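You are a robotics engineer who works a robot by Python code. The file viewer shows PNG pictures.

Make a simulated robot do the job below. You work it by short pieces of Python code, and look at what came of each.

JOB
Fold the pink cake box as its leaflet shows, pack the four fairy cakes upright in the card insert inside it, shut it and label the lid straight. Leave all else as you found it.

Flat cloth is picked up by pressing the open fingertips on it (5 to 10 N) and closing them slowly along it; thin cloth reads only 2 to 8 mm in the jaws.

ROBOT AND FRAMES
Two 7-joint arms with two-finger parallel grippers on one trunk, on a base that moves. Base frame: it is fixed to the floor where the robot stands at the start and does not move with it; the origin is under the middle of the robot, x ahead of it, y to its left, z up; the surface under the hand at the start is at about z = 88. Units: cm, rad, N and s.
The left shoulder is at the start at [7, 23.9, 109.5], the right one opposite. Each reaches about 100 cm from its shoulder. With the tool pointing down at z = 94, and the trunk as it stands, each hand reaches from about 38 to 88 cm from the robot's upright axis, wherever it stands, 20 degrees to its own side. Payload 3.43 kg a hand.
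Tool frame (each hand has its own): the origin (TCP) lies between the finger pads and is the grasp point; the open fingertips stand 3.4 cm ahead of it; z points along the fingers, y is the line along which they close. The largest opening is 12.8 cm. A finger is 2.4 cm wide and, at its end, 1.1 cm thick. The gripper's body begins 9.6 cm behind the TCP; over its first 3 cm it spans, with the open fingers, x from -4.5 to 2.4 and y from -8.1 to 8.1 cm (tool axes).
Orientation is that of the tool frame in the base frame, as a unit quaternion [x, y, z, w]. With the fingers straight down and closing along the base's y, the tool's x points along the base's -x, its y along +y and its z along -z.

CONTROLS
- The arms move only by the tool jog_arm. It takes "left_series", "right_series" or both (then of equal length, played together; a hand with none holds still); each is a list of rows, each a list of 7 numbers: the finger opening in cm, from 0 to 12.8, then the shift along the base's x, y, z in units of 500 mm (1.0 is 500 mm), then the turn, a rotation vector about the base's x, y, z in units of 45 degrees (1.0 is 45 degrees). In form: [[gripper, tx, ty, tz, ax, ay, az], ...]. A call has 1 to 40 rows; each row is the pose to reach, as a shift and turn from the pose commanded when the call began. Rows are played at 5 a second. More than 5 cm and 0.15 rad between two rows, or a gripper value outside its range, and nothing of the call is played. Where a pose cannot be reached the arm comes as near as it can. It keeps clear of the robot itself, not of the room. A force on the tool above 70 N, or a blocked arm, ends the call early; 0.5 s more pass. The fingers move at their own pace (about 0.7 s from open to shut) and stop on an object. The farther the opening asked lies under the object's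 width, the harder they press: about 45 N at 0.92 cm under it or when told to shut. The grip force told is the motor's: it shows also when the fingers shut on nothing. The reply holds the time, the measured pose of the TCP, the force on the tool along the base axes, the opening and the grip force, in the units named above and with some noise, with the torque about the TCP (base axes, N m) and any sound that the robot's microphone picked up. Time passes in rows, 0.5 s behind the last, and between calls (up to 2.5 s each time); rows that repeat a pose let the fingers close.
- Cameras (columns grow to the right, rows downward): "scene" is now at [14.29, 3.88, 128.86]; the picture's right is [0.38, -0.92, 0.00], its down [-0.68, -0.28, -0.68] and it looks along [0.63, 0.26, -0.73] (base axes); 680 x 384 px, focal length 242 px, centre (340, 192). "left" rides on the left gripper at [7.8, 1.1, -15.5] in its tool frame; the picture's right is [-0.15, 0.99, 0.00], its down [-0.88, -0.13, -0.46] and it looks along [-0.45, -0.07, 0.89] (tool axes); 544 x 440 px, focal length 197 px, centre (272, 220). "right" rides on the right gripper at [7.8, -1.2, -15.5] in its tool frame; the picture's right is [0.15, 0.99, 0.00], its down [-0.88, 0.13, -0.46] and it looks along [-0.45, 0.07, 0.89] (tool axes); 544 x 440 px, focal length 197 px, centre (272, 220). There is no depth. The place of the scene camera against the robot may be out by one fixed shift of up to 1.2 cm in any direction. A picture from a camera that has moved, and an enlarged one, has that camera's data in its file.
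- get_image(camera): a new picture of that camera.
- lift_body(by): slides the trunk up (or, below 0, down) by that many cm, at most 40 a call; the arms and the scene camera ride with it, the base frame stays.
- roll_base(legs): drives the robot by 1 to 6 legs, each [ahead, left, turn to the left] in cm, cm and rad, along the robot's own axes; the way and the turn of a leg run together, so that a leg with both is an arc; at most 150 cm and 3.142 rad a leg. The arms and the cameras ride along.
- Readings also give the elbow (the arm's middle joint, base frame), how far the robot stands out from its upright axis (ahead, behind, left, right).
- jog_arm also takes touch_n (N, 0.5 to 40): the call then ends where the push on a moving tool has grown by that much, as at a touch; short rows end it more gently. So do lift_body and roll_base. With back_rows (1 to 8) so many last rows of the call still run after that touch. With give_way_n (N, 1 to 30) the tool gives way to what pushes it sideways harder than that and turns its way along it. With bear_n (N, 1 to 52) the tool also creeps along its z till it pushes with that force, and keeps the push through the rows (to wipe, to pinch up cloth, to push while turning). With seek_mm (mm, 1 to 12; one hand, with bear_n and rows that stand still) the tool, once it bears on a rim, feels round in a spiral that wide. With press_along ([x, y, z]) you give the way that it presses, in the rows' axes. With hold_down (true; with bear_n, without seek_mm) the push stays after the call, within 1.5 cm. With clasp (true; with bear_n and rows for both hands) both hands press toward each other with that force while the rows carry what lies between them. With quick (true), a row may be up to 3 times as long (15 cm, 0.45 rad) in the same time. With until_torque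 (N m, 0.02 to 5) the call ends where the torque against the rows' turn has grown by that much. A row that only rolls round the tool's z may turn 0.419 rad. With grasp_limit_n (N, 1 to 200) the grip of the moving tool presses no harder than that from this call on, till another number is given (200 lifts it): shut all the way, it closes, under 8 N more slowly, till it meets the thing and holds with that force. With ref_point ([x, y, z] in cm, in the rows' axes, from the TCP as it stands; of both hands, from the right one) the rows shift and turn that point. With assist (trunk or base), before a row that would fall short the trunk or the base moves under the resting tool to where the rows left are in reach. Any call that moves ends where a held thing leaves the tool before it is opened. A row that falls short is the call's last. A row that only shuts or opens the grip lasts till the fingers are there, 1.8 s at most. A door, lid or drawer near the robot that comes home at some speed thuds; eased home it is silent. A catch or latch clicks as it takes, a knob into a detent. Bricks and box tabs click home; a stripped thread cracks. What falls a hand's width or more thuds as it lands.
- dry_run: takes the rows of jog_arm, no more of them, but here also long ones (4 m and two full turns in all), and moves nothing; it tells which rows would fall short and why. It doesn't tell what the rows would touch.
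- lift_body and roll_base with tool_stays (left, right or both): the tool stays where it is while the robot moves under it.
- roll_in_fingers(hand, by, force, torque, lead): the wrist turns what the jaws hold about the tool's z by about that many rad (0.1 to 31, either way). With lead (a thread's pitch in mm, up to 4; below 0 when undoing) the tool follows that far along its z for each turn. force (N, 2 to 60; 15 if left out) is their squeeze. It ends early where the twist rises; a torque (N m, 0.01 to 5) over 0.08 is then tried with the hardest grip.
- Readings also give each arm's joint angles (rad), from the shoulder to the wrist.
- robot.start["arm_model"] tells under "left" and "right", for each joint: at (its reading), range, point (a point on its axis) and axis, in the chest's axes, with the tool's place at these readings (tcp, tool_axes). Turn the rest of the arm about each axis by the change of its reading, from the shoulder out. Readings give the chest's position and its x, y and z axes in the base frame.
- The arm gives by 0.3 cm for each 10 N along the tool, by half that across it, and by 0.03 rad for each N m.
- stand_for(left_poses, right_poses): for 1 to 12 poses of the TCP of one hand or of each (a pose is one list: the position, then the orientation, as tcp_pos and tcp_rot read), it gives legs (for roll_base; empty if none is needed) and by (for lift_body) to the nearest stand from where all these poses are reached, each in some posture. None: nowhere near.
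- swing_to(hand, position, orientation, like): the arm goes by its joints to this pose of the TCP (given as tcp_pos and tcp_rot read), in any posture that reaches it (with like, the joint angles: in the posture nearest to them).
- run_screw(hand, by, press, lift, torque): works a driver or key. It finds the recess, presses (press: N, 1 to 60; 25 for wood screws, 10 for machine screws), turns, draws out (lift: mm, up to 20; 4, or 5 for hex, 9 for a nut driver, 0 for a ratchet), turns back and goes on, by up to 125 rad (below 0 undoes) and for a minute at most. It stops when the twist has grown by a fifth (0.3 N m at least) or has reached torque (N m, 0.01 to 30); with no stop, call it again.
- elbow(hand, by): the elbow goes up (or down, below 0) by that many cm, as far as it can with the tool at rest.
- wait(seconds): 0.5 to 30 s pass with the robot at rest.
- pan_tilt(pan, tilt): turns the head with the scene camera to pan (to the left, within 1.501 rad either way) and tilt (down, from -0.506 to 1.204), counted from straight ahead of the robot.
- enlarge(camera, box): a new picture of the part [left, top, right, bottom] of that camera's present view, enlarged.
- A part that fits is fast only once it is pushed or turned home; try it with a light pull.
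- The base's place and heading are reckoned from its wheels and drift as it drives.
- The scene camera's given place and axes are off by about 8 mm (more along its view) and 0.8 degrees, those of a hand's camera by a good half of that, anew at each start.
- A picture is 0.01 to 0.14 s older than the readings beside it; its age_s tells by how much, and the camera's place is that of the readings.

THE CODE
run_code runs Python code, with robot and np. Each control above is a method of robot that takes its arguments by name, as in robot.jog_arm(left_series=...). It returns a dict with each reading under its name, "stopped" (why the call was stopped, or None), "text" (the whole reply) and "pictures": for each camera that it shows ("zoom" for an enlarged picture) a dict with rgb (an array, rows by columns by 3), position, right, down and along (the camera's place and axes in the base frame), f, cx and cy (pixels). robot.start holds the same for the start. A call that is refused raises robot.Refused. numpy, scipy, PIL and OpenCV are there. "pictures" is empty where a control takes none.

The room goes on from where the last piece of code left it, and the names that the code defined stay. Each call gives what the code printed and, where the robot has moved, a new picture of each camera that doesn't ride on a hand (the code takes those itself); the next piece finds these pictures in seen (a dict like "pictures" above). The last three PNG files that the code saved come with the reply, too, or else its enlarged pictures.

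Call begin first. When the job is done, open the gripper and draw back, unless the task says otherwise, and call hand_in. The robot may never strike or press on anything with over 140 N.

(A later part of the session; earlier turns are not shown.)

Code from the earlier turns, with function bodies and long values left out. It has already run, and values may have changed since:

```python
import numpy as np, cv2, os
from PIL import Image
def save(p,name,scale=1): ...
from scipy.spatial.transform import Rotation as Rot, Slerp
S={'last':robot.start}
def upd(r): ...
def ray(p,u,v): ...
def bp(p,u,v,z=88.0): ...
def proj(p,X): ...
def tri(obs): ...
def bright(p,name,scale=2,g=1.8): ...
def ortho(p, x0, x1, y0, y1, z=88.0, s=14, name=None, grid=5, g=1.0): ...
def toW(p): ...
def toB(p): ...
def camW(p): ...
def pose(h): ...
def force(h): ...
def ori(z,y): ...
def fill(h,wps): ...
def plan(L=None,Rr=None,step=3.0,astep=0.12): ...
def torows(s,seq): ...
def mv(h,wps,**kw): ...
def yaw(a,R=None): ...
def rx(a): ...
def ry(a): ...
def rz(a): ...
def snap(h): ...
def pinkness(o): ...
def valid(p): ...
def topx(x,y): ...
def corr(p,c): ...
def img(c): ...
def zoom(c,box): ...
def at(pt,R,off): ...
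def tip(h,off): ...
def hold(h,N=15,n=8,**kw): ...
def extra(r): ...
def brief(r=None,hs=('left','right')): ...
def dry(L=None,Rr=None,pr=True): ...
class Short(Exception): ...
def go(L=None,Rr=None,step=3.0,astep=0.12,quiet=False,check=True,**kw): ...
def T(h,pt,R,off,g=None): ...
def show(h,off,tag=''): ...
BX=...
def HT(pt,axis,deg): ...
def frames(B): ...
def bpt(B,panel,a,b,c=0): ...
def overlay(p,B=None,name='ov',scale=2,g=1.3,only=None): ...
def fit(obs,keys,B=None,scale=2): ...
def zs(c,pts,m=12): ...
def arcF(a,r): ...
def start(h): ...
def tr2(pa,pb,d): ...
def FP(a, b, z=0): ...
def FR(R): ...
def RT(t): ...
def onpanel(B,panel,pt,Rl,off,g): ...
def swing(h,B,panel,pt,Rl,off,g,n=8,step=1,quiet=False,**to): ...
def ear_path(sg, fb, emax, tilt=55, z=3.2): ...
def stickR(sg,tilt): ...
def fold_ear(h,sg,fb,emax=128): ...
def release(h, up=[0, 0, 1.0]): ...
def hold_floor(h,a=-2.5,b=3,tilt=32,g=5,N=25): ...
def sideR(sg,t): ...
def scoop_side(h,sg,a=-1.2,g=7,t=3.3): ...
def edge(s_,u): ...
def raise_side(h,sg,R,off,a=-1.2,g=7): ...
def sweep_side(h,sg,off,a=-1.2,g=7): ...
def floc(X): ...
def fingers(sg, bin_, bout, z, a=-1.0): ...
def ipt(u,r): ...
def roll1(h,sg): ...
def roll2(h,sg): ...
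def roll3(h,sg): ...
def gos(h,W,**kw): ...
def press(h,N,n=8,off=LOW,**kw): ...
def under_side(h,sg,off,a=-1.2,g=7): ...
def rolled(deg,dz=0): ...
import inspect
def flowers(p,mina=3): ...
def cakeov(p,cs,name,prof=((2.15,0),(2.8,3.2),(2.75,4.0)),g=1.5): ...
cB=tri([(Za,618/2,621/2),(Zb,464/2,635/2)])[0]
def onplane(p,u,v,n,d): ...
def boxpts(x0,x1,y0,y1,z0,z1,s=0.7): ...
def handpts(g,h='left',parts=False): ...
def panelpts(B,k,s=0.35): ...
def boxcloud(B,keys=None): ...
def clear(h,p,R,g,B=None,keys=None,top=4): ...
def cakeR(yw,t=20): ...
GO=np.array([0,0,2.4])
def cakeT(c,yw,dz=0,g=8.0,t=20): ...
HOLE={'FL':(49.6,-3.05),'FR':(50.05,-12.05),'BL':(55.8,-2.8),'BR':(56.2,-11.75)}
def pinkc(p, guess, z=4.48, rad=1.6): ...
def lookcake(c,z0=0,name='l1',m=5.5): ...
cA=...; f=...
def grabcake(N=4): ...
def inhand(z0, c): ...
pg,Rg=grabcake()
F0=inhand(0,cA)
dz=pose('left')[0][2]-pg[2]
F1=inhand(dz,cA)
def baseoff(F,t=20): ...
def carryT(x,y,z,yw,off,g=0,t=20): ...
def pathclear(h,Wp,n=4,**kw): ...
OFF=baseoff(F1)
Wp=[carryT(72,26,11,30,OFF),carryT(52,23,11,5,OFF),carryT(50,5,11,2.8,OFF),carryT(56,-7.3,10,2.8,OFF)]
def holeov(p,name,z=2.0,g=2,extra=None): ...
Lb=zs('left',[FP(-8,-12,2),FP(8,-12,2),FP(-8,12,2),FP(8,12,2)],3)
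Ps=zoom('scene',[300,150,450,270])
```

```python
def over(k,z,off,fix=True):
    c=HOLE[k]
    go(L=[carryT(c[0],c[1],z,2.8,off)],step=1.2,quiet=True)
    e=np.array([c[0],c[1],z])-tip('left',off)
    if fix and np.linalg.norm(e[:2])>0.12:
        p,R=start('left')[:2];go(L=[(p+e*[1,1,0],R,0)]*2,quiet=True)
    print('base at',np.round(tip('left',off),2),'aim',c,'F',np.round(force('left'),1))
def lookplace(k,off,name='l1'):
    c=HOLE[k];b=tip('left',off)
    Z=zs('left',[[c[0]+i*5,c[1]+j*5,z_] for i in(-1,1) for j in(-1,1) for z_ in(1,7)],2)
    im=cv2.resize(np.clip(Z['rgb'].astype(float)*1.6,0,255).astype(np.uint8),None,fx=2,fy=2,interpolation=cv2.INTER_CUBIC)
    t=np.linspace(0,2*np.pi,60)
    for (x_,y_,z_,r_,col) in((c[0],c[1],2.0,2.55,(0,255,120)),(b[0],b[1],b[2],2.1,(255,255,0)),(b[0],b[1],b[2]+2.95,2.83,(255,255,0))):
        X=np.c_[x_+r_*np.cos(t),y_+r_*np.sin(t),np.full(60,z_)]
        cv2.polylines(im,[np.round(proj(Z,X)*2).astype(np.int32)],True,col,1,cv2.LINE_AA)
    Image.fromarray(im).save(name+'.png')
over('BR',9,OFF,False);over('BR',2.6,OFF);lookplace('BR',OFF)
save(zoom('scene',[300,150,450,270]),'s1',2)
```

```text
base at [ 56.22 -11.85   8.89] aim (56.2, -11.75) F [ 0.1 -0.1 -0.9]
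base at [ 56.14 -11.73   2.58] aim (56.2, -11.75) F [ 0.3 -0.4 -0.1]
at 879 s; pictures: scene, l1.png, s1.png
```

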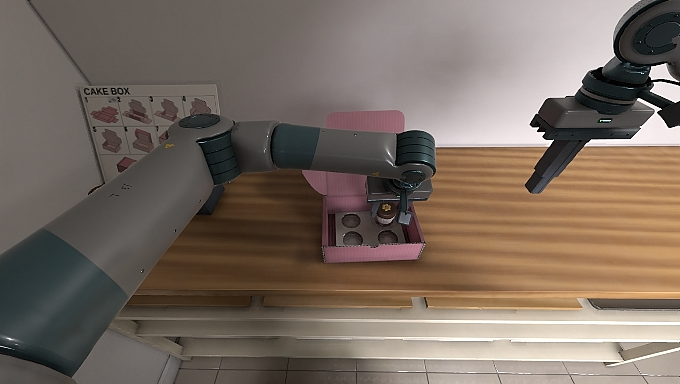

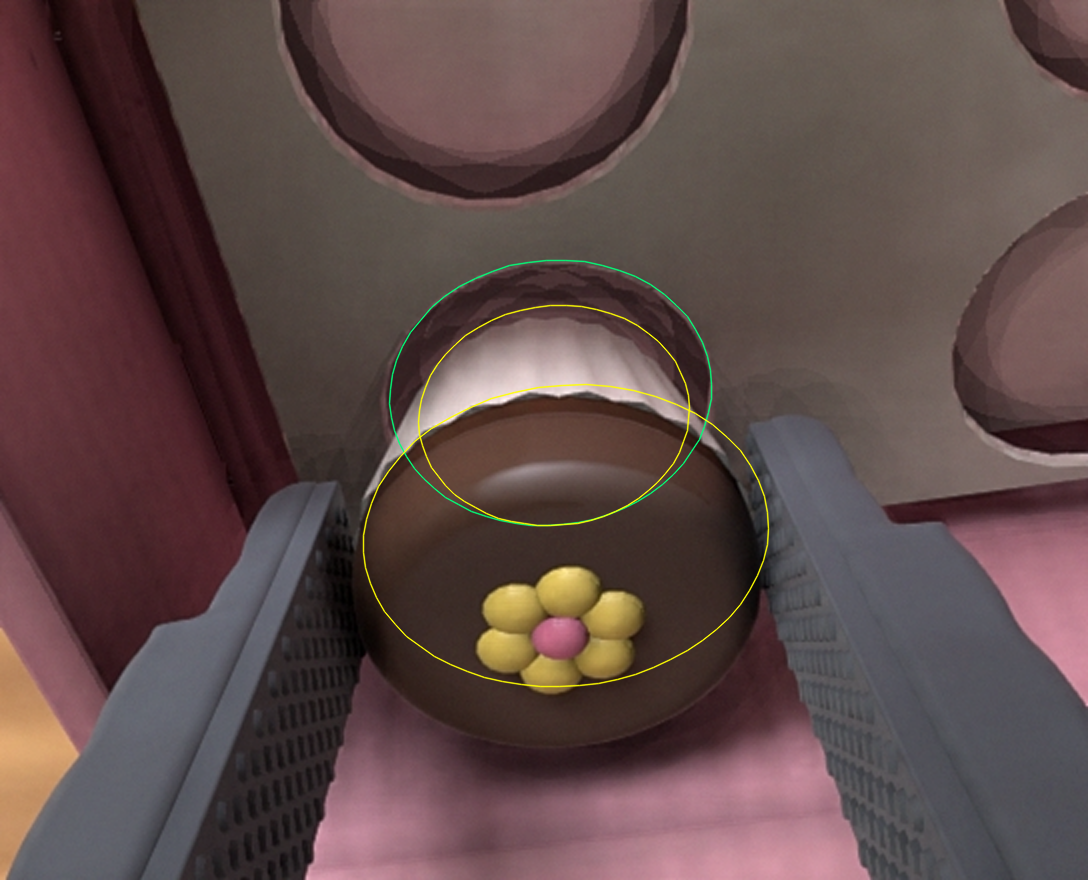

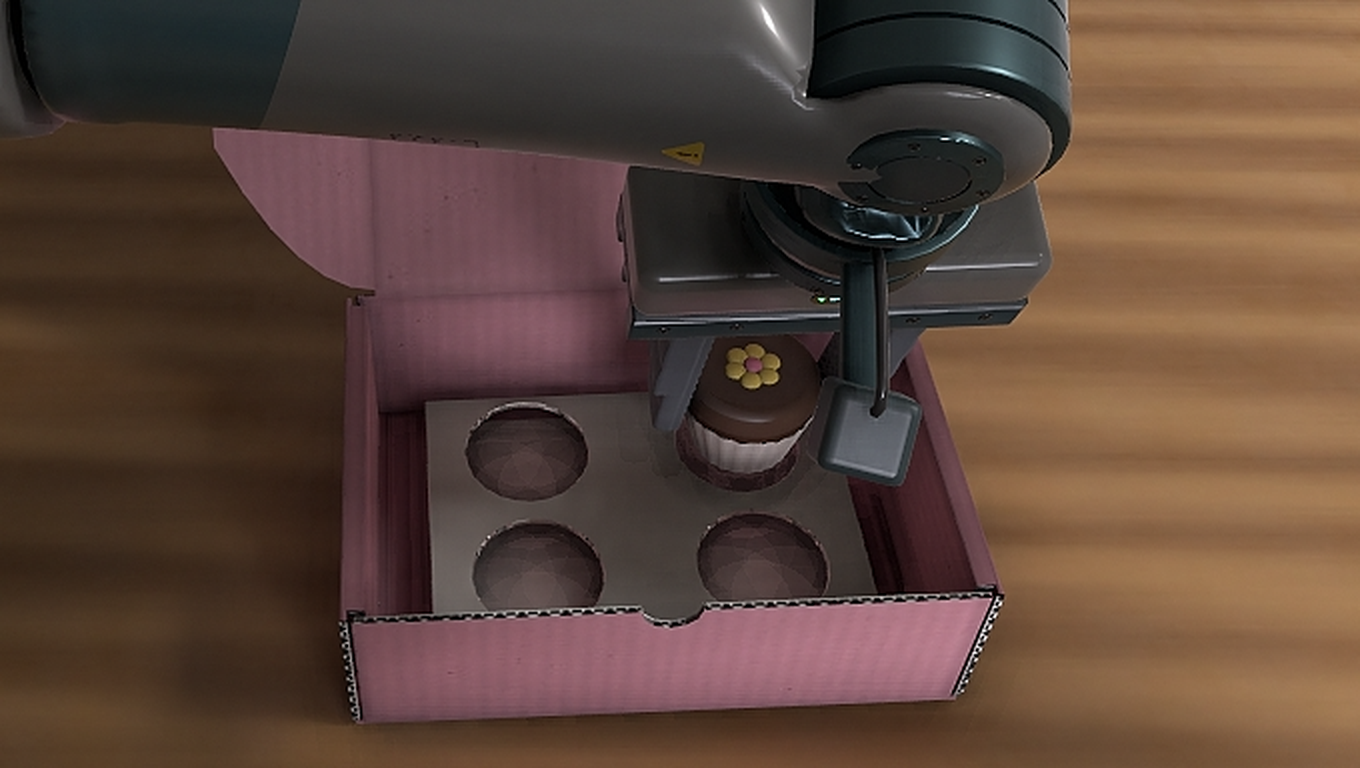

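```python
def lower(off,z=0.45):
    p,R=start('left')[:2];dz=tip('left',off)[2]-z
    go(L=[(p-[0,0,dz],R,0)],step=0.25,touch_n=2.5)
    print('base',np.round(tip('left',off),2))
p,R=start('left')[:2];go(L=[(p+[-0.1,0,0],R,0)],quiet=True)
lower(OFF);lookplace('BR',OFF)
save(zoom('scene',[340,180,440,260]),'s1',2)
```

```text
left p [ 55.19 -11.65   6.07] y [-0.05  1.   -0.  ] z [ 0.34  0.02 -0.94] F [ 0.7 -0.6 -0.1] M [-0.01 -0.03  0.03] op 5.75 gf 2.9 j [1.4, 0.0, -1.6, 1.7, -2.1, 1.6, -1.4]
base [ 56.12 -11.69   0.69]
at 882 s; pictures: scene, l1.png, s1.png
```

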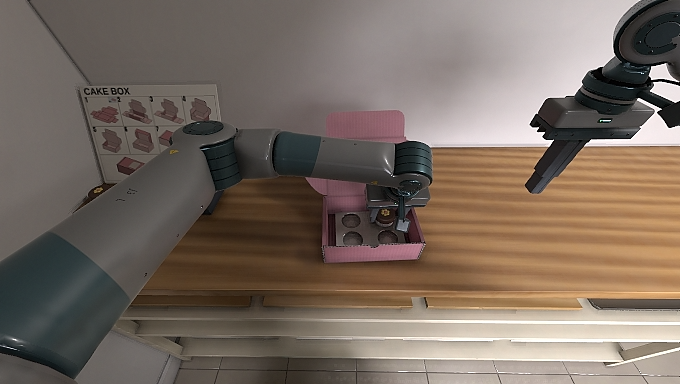

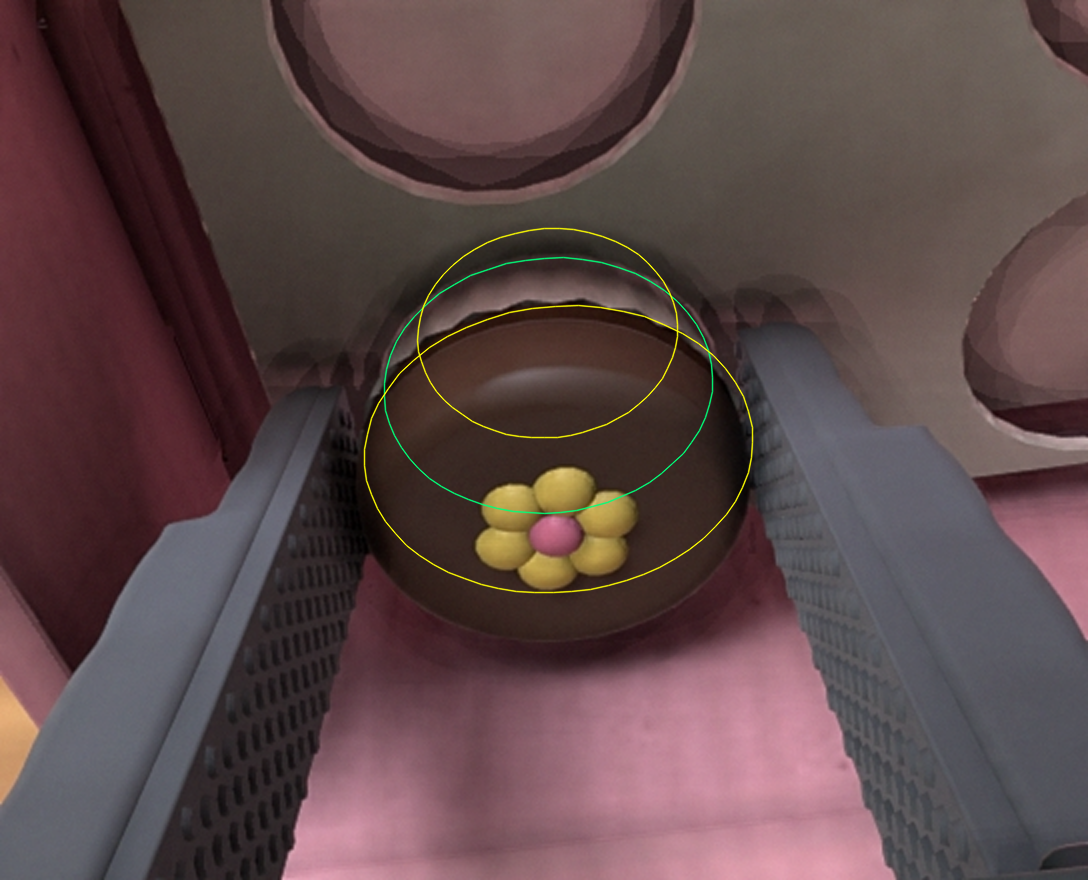

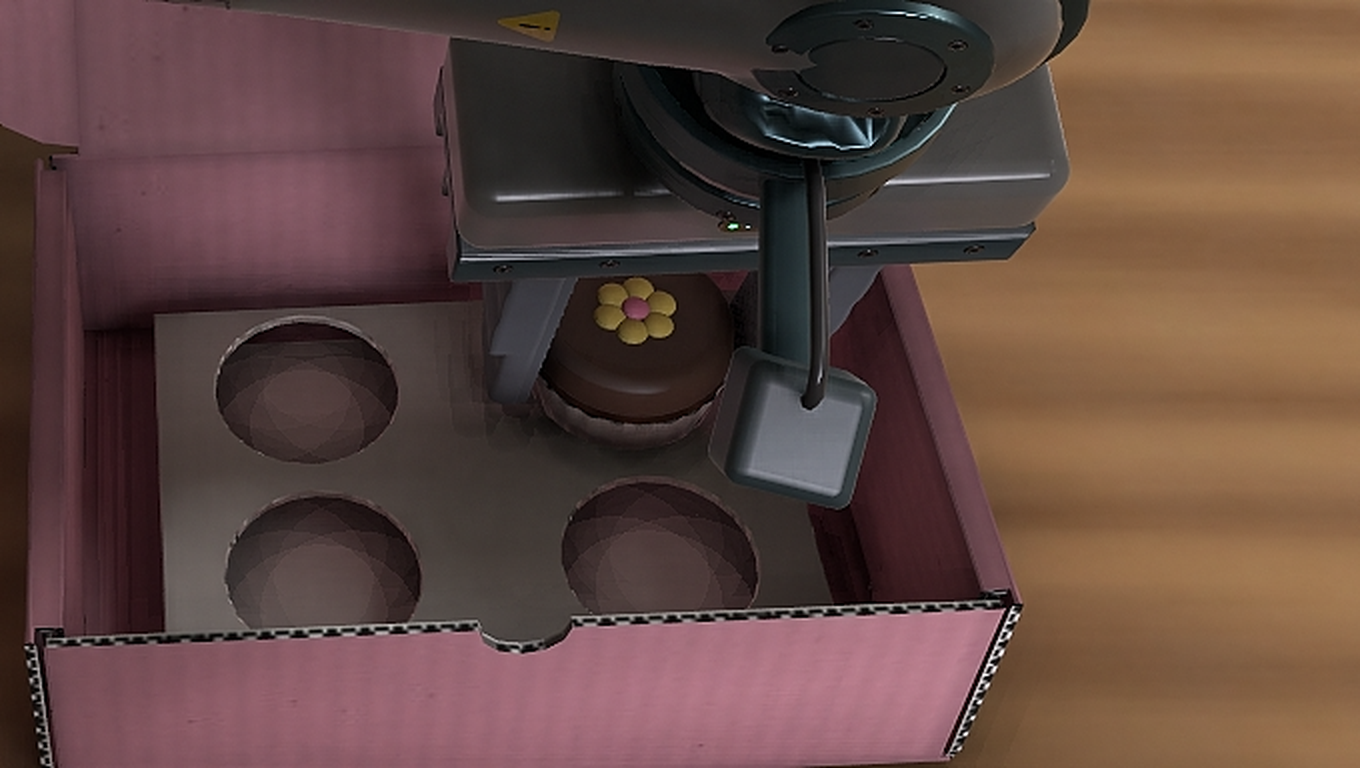

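```python
def letgo(off):
    for i in range(2):
        if tip('left',off)[2]>0.56: lower(off,0.45)
    p,R=start('left')[:2]
    go(L=[(p,R,6.3),(p,R,6.9),(p,R,6.9),(p,R,6.9)],quiet=True)
    go(L=[(p+[0,0,3],R,6.9)],step=0.8,quiet=True)
    go(L=[(p+[-1,0,9],R,6.9)],step=2)
letgo(OFF)
f=lookcake(HOLE['BR'],0.42)
save(zoom('scene',[300,150,450,270]),'s1',2)
```

```text
left p [ 55.16 -11.77   5.98] y [-0.05  1.   -0.  ] z [ 0.34  0.01 -0.94] F [ 0.3  0.2 -0.2] M [ 0.01 -0.03  0.01] op 5.75 gf 2.4 j [1.4, 0.0, -1.6, 1.7, -2.1, 1.6, -1.4]
STOPPED: stopped in row 1 (left hand): the force on the tool changed by as much as was asked; the commanded pose now li
base [ 56.1  -11.81   0.6 ]
left p [ 55.15 -11.77   5.98] y [-0.05  1.   -0.  ] z [ 0.34  0.01 -0.94] F [ 0.6 -0.5  1.9] M [ 0.03 -0.03  0.  ] op 5.75 gf 2.4 j [1.4, 0.0, -1.6, 1.7, -2.1, 1.6, -1.4]
base [ 56.09 -11.81   0.6 ]
left p [ 54.29 -11.75  14.77] y [-0.05  1.    0.  ] z [ 0.34  0.02 -0.94] F [ 0.5 -0.3  0. ] M [-0.   -0.01  0.01] op 6.94 gf 0.0 j [1.5, 0.0, -1.5, 1.8, -1.9, 1.7, -1.4]
flower (array([ 56.10368133, -11.91243276,   4.9       ]), 365)
at 887 s; pictures: scene, l1.png, s1.png
```

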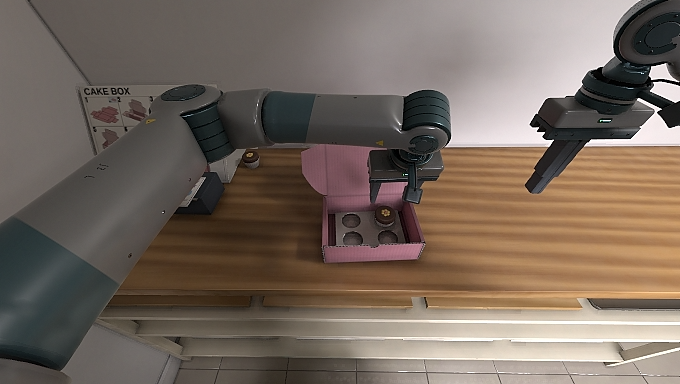

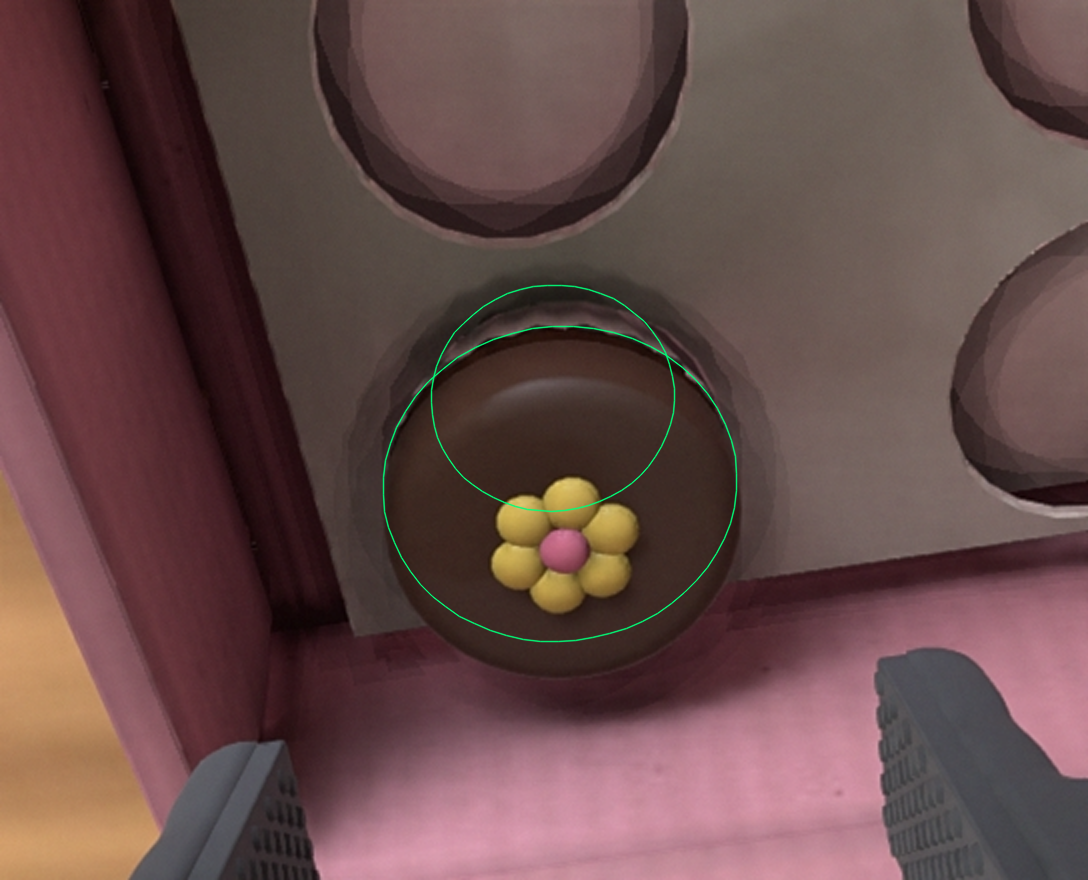

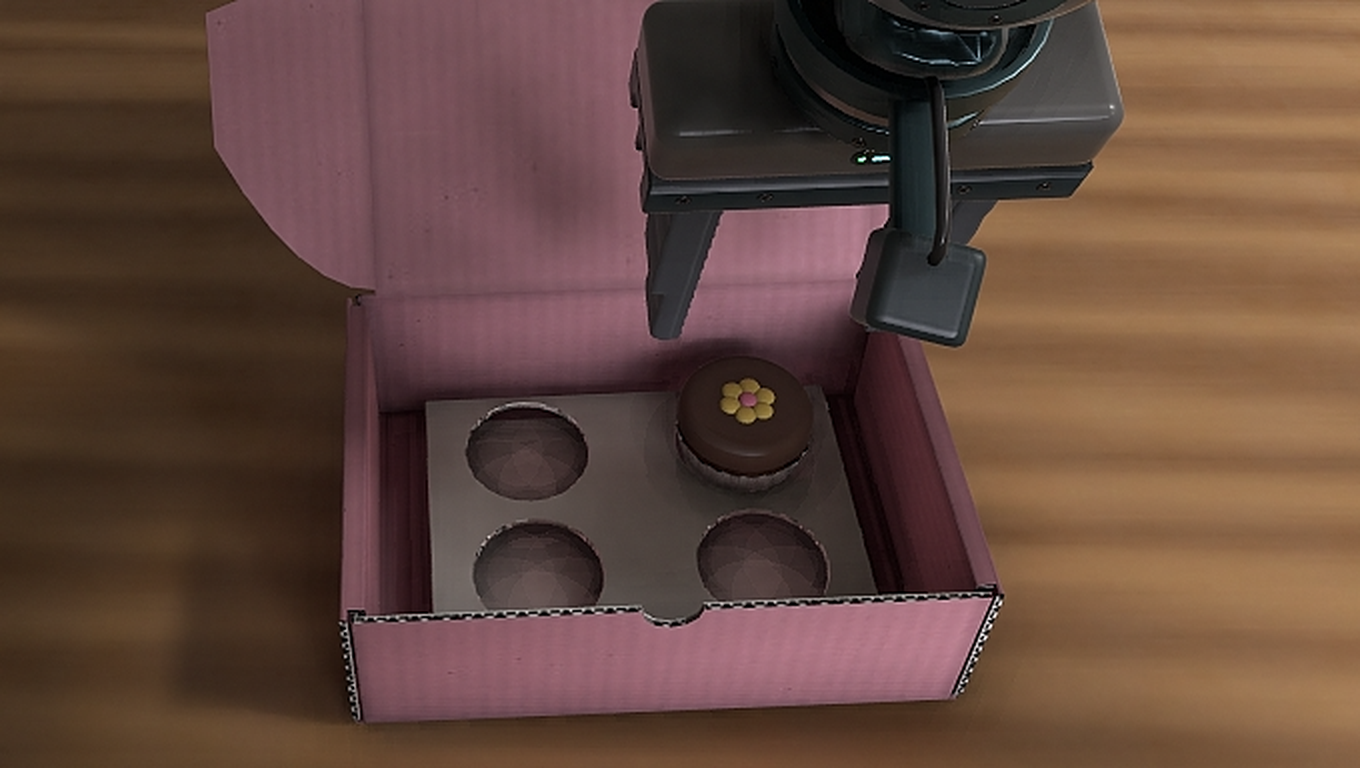

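```python
Wp=[cakeT((50,-2),2.8,11,7.5),cakeT((52,23),5,11,7.5),cakeT((72,26),30,11,7.5),cakeT(cB,55,7,7.5)]
print(clear('left',*cakeT(cB,55,0,7.5)))
if pathclear('left',Wp)>1.5: go(L=Wp,step=3.5)
print('elbow',toW(S['last']['left_elbow']))
f=lookcake(cB)
if f is not None and np.linalg.norm(f[:2]-cB[:2])<0.6:
    cB=(cB+f)/2
    go(L=[cakeT(cB,55,0,7.5)],step=1,touch_n=3)
    f=lookcake(cB);print(tip('left',GO))
save(zs('scene',[[70,22,0],[70,42,0],[88,22,22],[88,42,22]],6),'s1',2)
```

```text
[(1.8, 'f+', 'counter'), (1.8, 'f-', 'counter'), (2.4, 'f+', 'leaflet'), (3.5, 'body', 'bwall')]
clear [(5.3, 'f+', 'il'), (5.4, 'f-', 'sl'), (8.0, 'body', 'wl'), (1.5, 'f+', 'leaflet')]
elbow [48.21314579 21.88361654 36.09      ]
flower (array([82.81067544, 31.95156498,  4.48      ]), 98)
left p [82.3  31.39  5.3 ] y [-0.82  0.57  0.  ] z [ 0.19  0.28 -0.94] F [-0.1  0.2  0. ] M [ 0.02 -0.03 -0.05] op 7.47 gf 0.1 j [1.4, 0.4, -1.6, 0.8, -2.0, 1.4, -1.7]
flower (array([82.84925995, 31.76374269,  4.48      ]), 226)
[82.76596351 32.06392061  3.04507364]
at 910 s; pictures: scene, l1.png, s1.png
```

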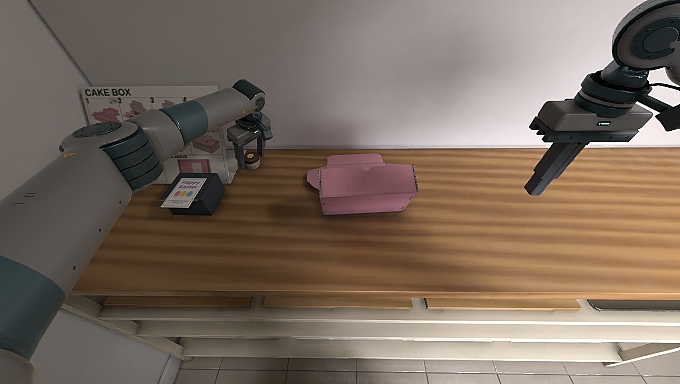

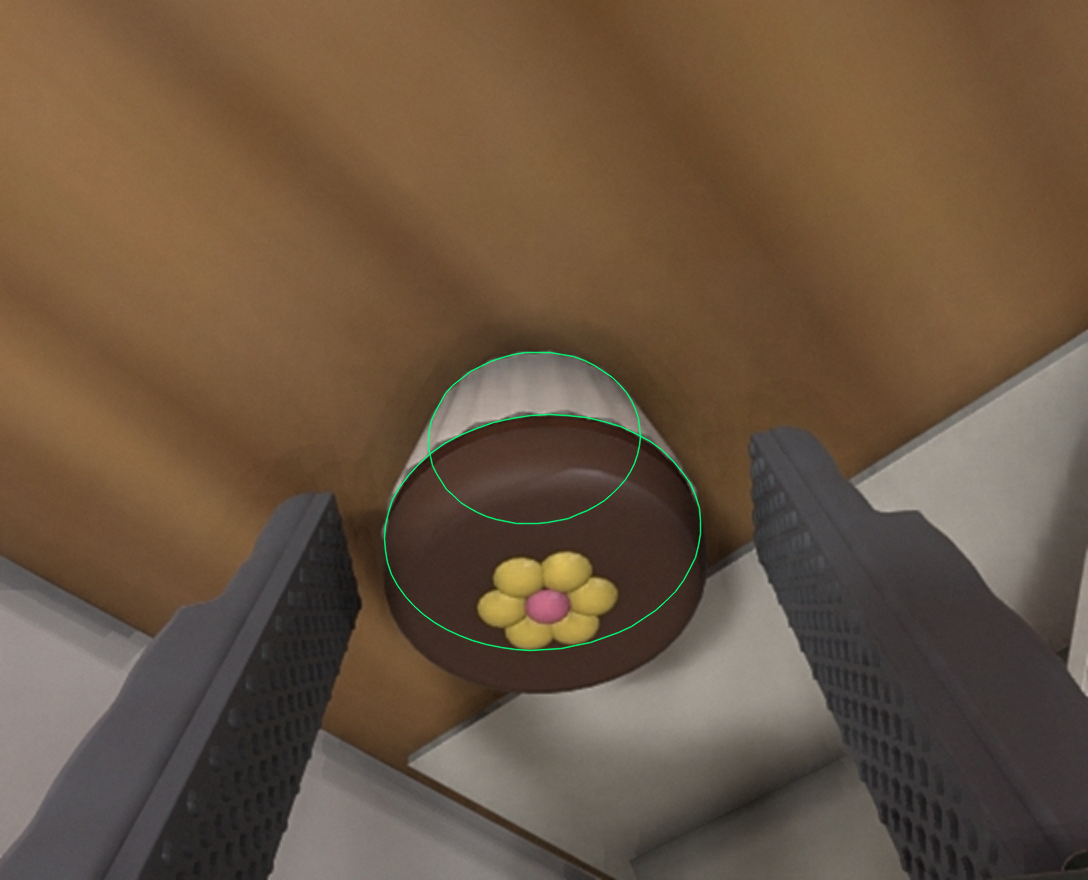

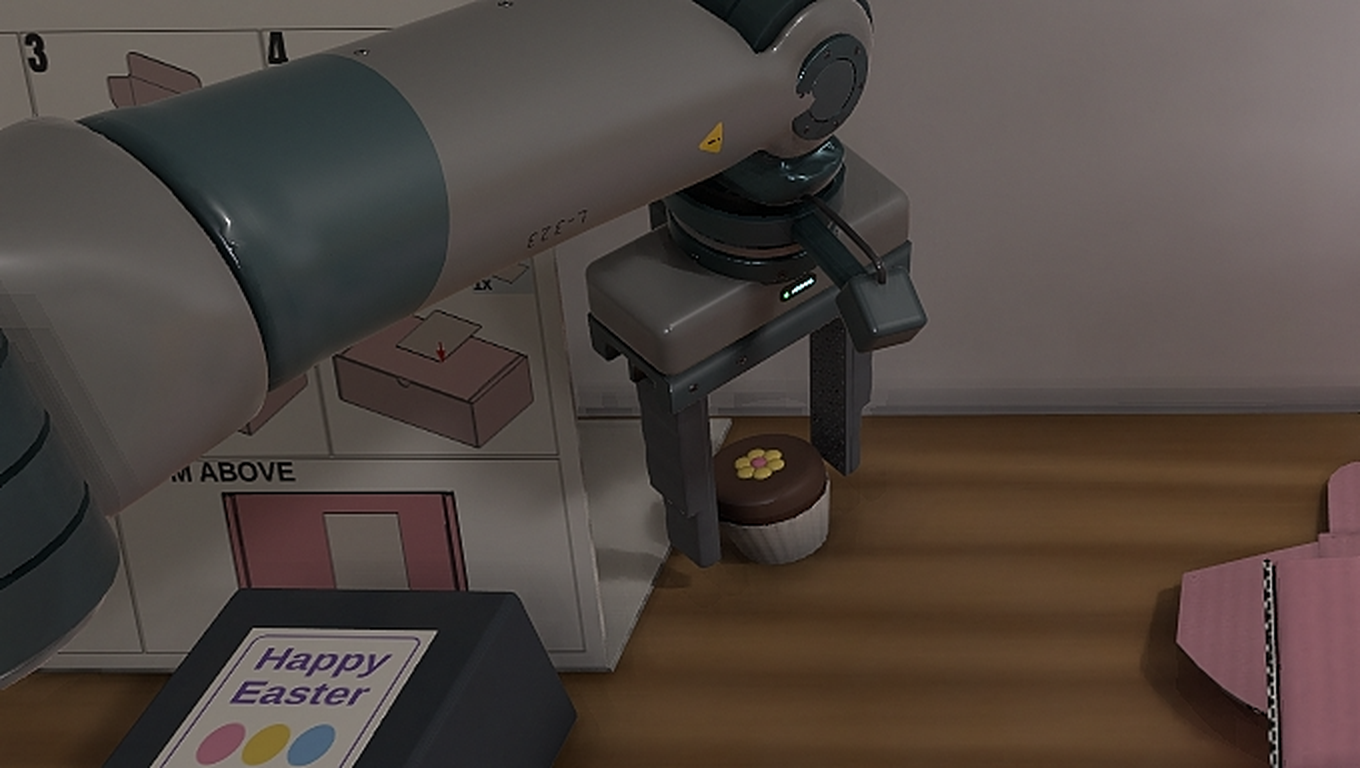

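```python
Ps=zoom('scene',[290,130,440,235]);save(Ps,'s1',2)
Pr=img('right');bright(Pr,'r1',2,1.5)
Pl=img('left');bright(Pl,'l1',2,1.5)
print(S['last']['text'])
```

```text
time: 909.7
left_tcp_pos: [76.55, 31.9, 93.3]
left_tcp_rot: [-0.555, 0.814, 0.099, 0.143]
left_wrist_force: [-0.2, 0.2, 0.0]
left_moment: [0.03, -0.02, -0.05]
left_opening: 7.47
left_grasp_force: 0.1
left_joint angles: [1.431, 0.382, -1.553, 0.827, -1.997, 1.408, -1.681]
left_elbow: [39.9, 28.18, 120.09]
right_tcp_pos: [60.58, -43.25, 111.85]
right_tcp_rot: [-0.119, 0.993, 0.002, 0.001]
right_wrist_force: [0.2, -0.8, -0.6]
right_moment: [0.0, -0.01, 0.0]
right_opening: 0.02
right_grasp_force: 34.4
right_joint angles: [1.672, 1.134, -1.405, 2.028, -1.417, 1.775, -2.234]
right_elbow: [43.44, -72.12, 128.3]
left joints allow a turn about the tool's z of: [1.222, -4.887]
trunk travel left (down, up): [-73.5, 20.5]
robot x, y, heading: [2.19, -18.46, 0.228]
stands out: [89.4, 29.9, 43.8, 69.2]
chest position: [2.65, -18.74, 125.55]
chest axes: [[0.9728, 0.2315, -0.0044], [-0.2315, 0.9728, 0.0008], [0.0045, 0.0002, 1.0]]
head pan, tilt: [0.0, 0.799]
at 910 s; pictures: s1.png, r1.png, l1.png
```

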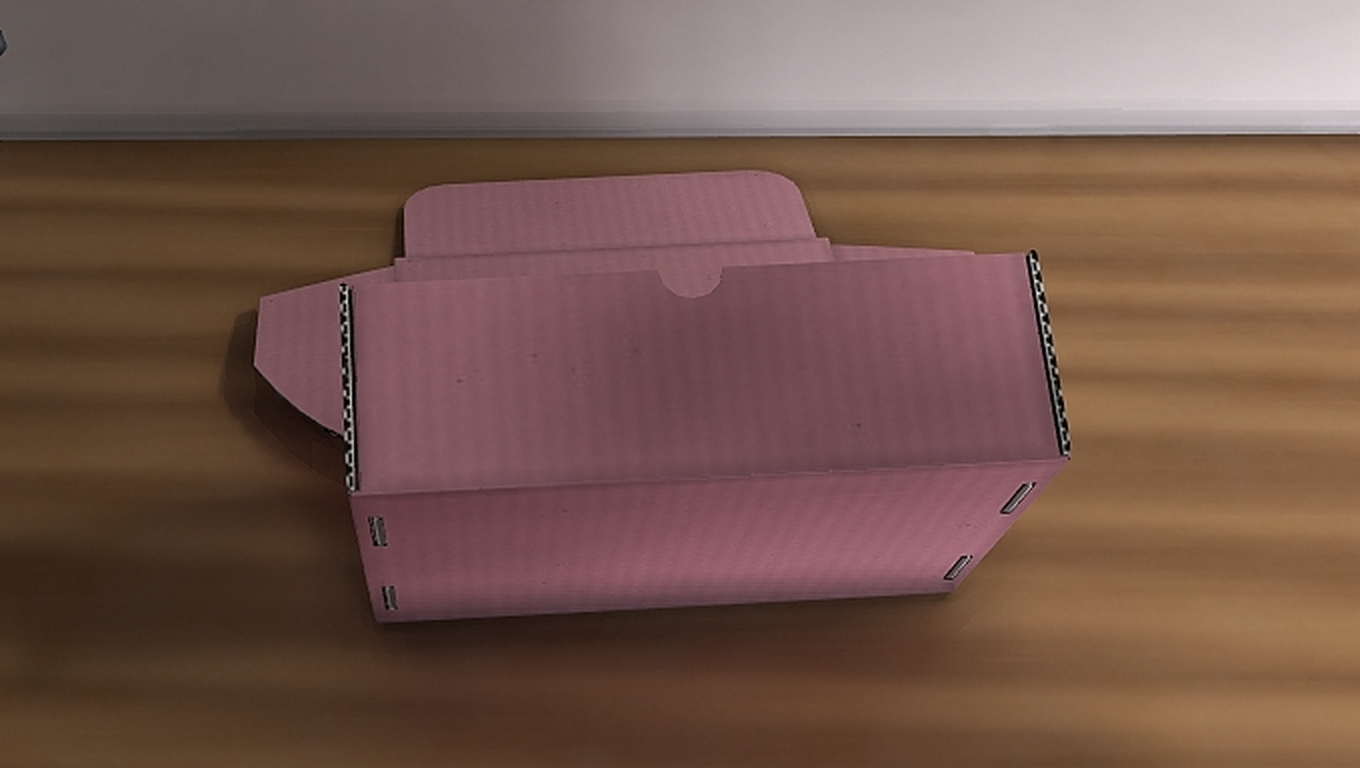

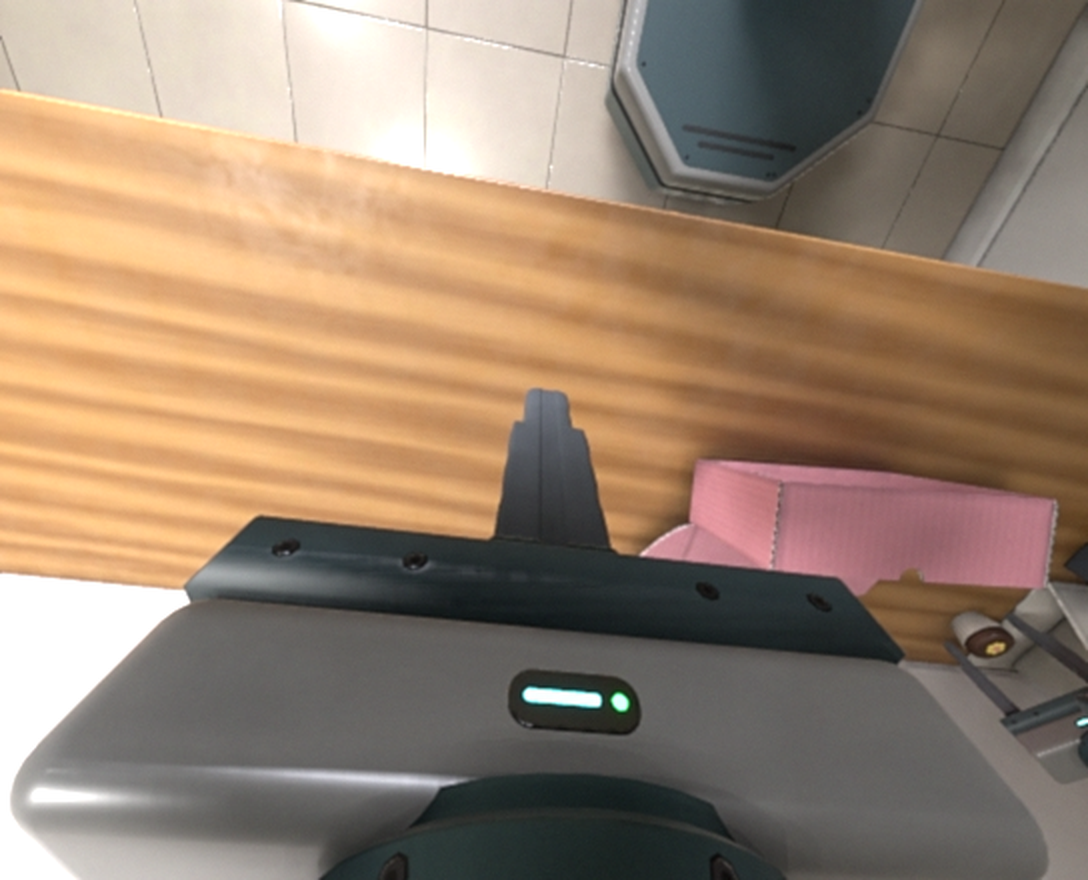

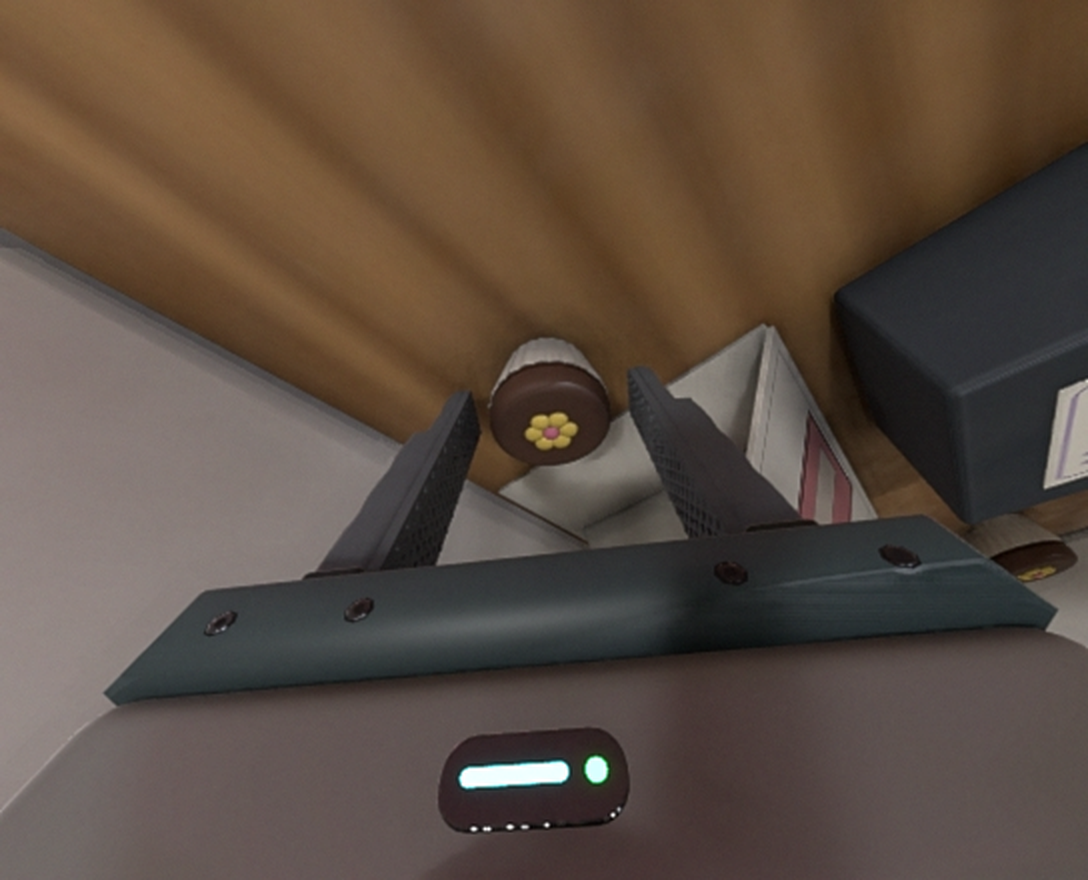

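```python
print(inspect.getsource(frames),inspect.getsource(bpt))
BX_up=dict(BX)
BT=dict(BX,pitch=73,x=58,z=7.3,lid=-25)
obs=[(Ps,('floor',-7.65,11.6,-0.13),(350,493)),(Ps,('floor',-7.65,-11.6,-0.13),(1070,457)),(Ps,('floor',7.65,11.6,-0.13),(376,623)),(Ps,('floor',7.65,-11.6,-0.13),(952,592)),
(Ps,('front',-14.9,11.25,0),(353,285)),(Ps,('front',-14.9,-11.25,0),(1024,254)),(Ps,('lid',29.8,10.45,0),(394,258)),(Ps,('lid',29.8,-10.45,0),(828,238)),(Ps,('wl',27.1,16.85,0),(261,297)),(Ps,('wl',21.5,16.85,0),(254,364))]
fit(obs,['x','y','z','yaw','pitch','lid','wl'],B=BT)
overlay(Ps,BT,'s1')
print(bpt(BT,'floor',7.65,0,-0.13),bpt(BT,'floor',-7.65,0,0),bpt(BT,'front',-14.9,0,0),bpt(BT,'back',14.95,0,0),bpt(BT,'tuck',36.6,0,0))
def safe(h,Wp,lim=1.0,B=None,keys=None,n=6,**kw):
    c=pathclear(h,Wp,n=n,B=B,keys=keys)
    if c<lim: raise RuntimeError('path not clear: %.1f'%c)
    return go(**{'L' if h=='left' else 'Rr':Wp},**kw)
```

```text
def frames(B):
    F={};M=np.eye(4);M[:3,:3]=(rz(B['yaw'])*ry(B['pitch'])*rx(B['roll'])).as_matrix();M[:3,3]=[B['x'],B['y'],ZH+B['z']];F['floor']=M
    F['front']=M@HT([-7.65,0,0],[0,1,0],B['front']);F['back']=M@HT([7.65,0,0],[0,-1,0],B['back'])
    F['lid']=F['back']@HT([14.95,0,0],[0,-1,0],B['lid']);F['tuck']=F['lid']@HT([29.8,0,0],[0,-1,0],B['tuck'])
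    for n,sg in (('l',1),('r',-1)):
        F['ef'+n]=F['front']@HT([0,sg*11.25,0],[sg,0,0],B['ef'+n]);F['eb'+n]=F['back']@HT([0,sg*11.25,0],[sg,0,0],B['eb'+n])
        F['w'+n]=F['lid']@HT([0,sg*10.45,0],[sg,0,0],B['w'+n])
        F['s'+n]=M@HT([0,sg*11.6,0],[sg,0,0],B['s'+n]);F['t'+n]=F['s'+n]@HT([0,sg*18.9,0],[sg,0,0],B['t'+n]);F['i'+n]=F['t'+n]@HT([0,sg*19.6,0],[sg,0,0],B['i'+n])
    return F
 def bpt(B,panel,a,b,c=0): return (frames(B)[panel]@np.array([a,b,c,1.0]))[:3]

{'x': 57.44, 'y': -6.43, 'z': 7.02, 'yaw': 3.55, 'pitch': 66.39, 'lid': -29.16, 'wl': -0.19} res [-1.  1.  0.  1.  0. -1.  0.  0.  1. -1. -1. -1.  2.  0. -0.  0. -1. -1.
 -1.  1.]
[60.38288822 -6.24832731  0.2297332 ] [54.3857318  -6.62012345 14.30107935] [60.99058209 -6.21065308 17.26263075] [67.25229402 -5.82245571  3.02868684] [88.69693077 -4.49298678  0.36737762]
at 910 s; pictures: s1.png
```

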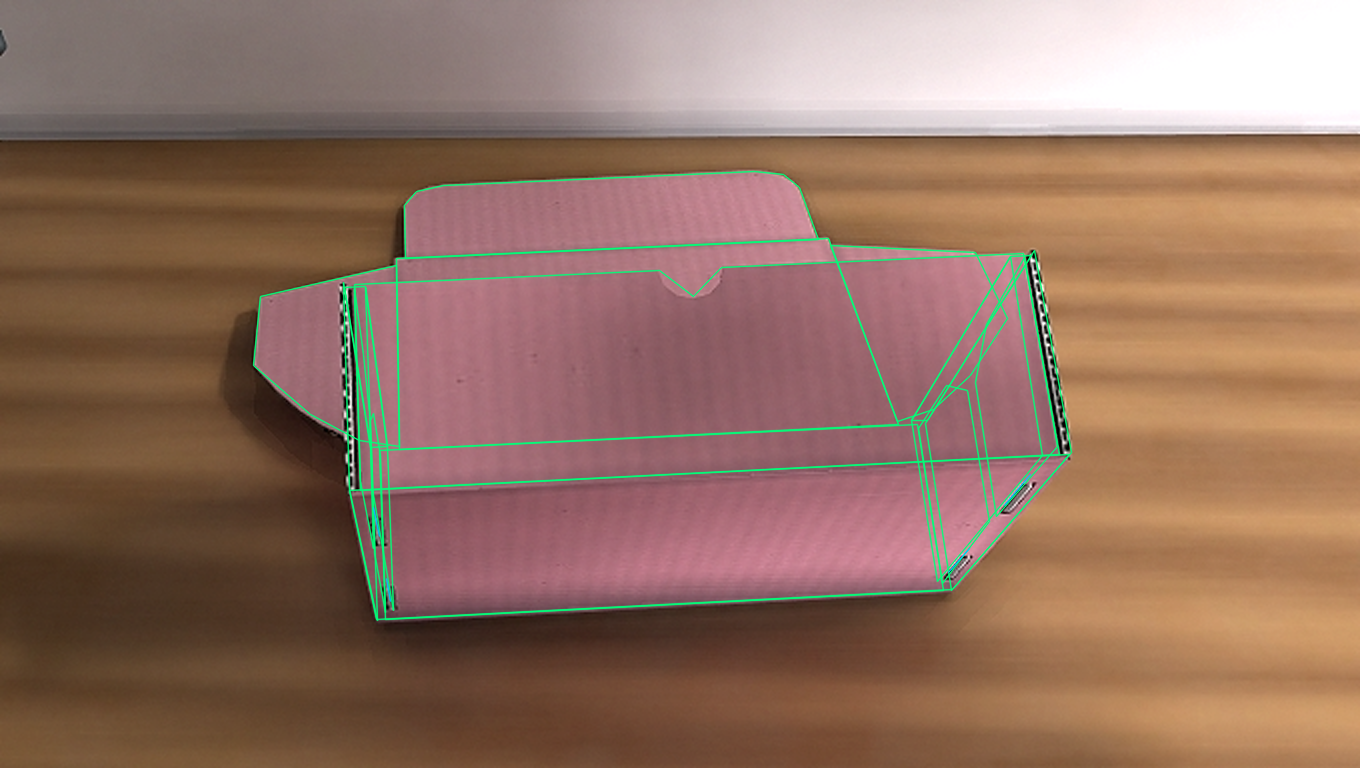

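```python
Wp=[([64,-36,23],rx(15)*yaw(-45),0),([76,-26,17],rx(35)*yaw(-80),0),([78,-14,14],rx(38)*yaw(-90),0)]
safe('right',Wp,lim=3,B=BT,keys=['floor','front','back','lid','tuck','wl','wr','sl','sr'])
Pr=img('right');bright(Pr,'r0',2,1.6)
Zr=zs('right',[[57,-19,0],[57,6,0],[70,-19,0],[70,6,0],[62,6,16],[62,-19,16]],4);bright(Zr,'r1',2,2.2)
```

```text
clear [(14.4, 'f+', 'sr'), (8.2, 'body', 'bwall'), (6.9, 'body', 'bwall')]
right p [ 77.82 -13.95  13.88] y [1. 0. 0.] z [ 0.    0.62 -0.79] F [-0.1  0.8 -0.1] M [ 0.01 -0.   -0.01] op 0.02 gf 34.2 j [1.4, 0.4, -1.3, 0.9, -1.2, 1.3, -1.2]
at 914 s; pictures: scene, r0.png, r1.png
```

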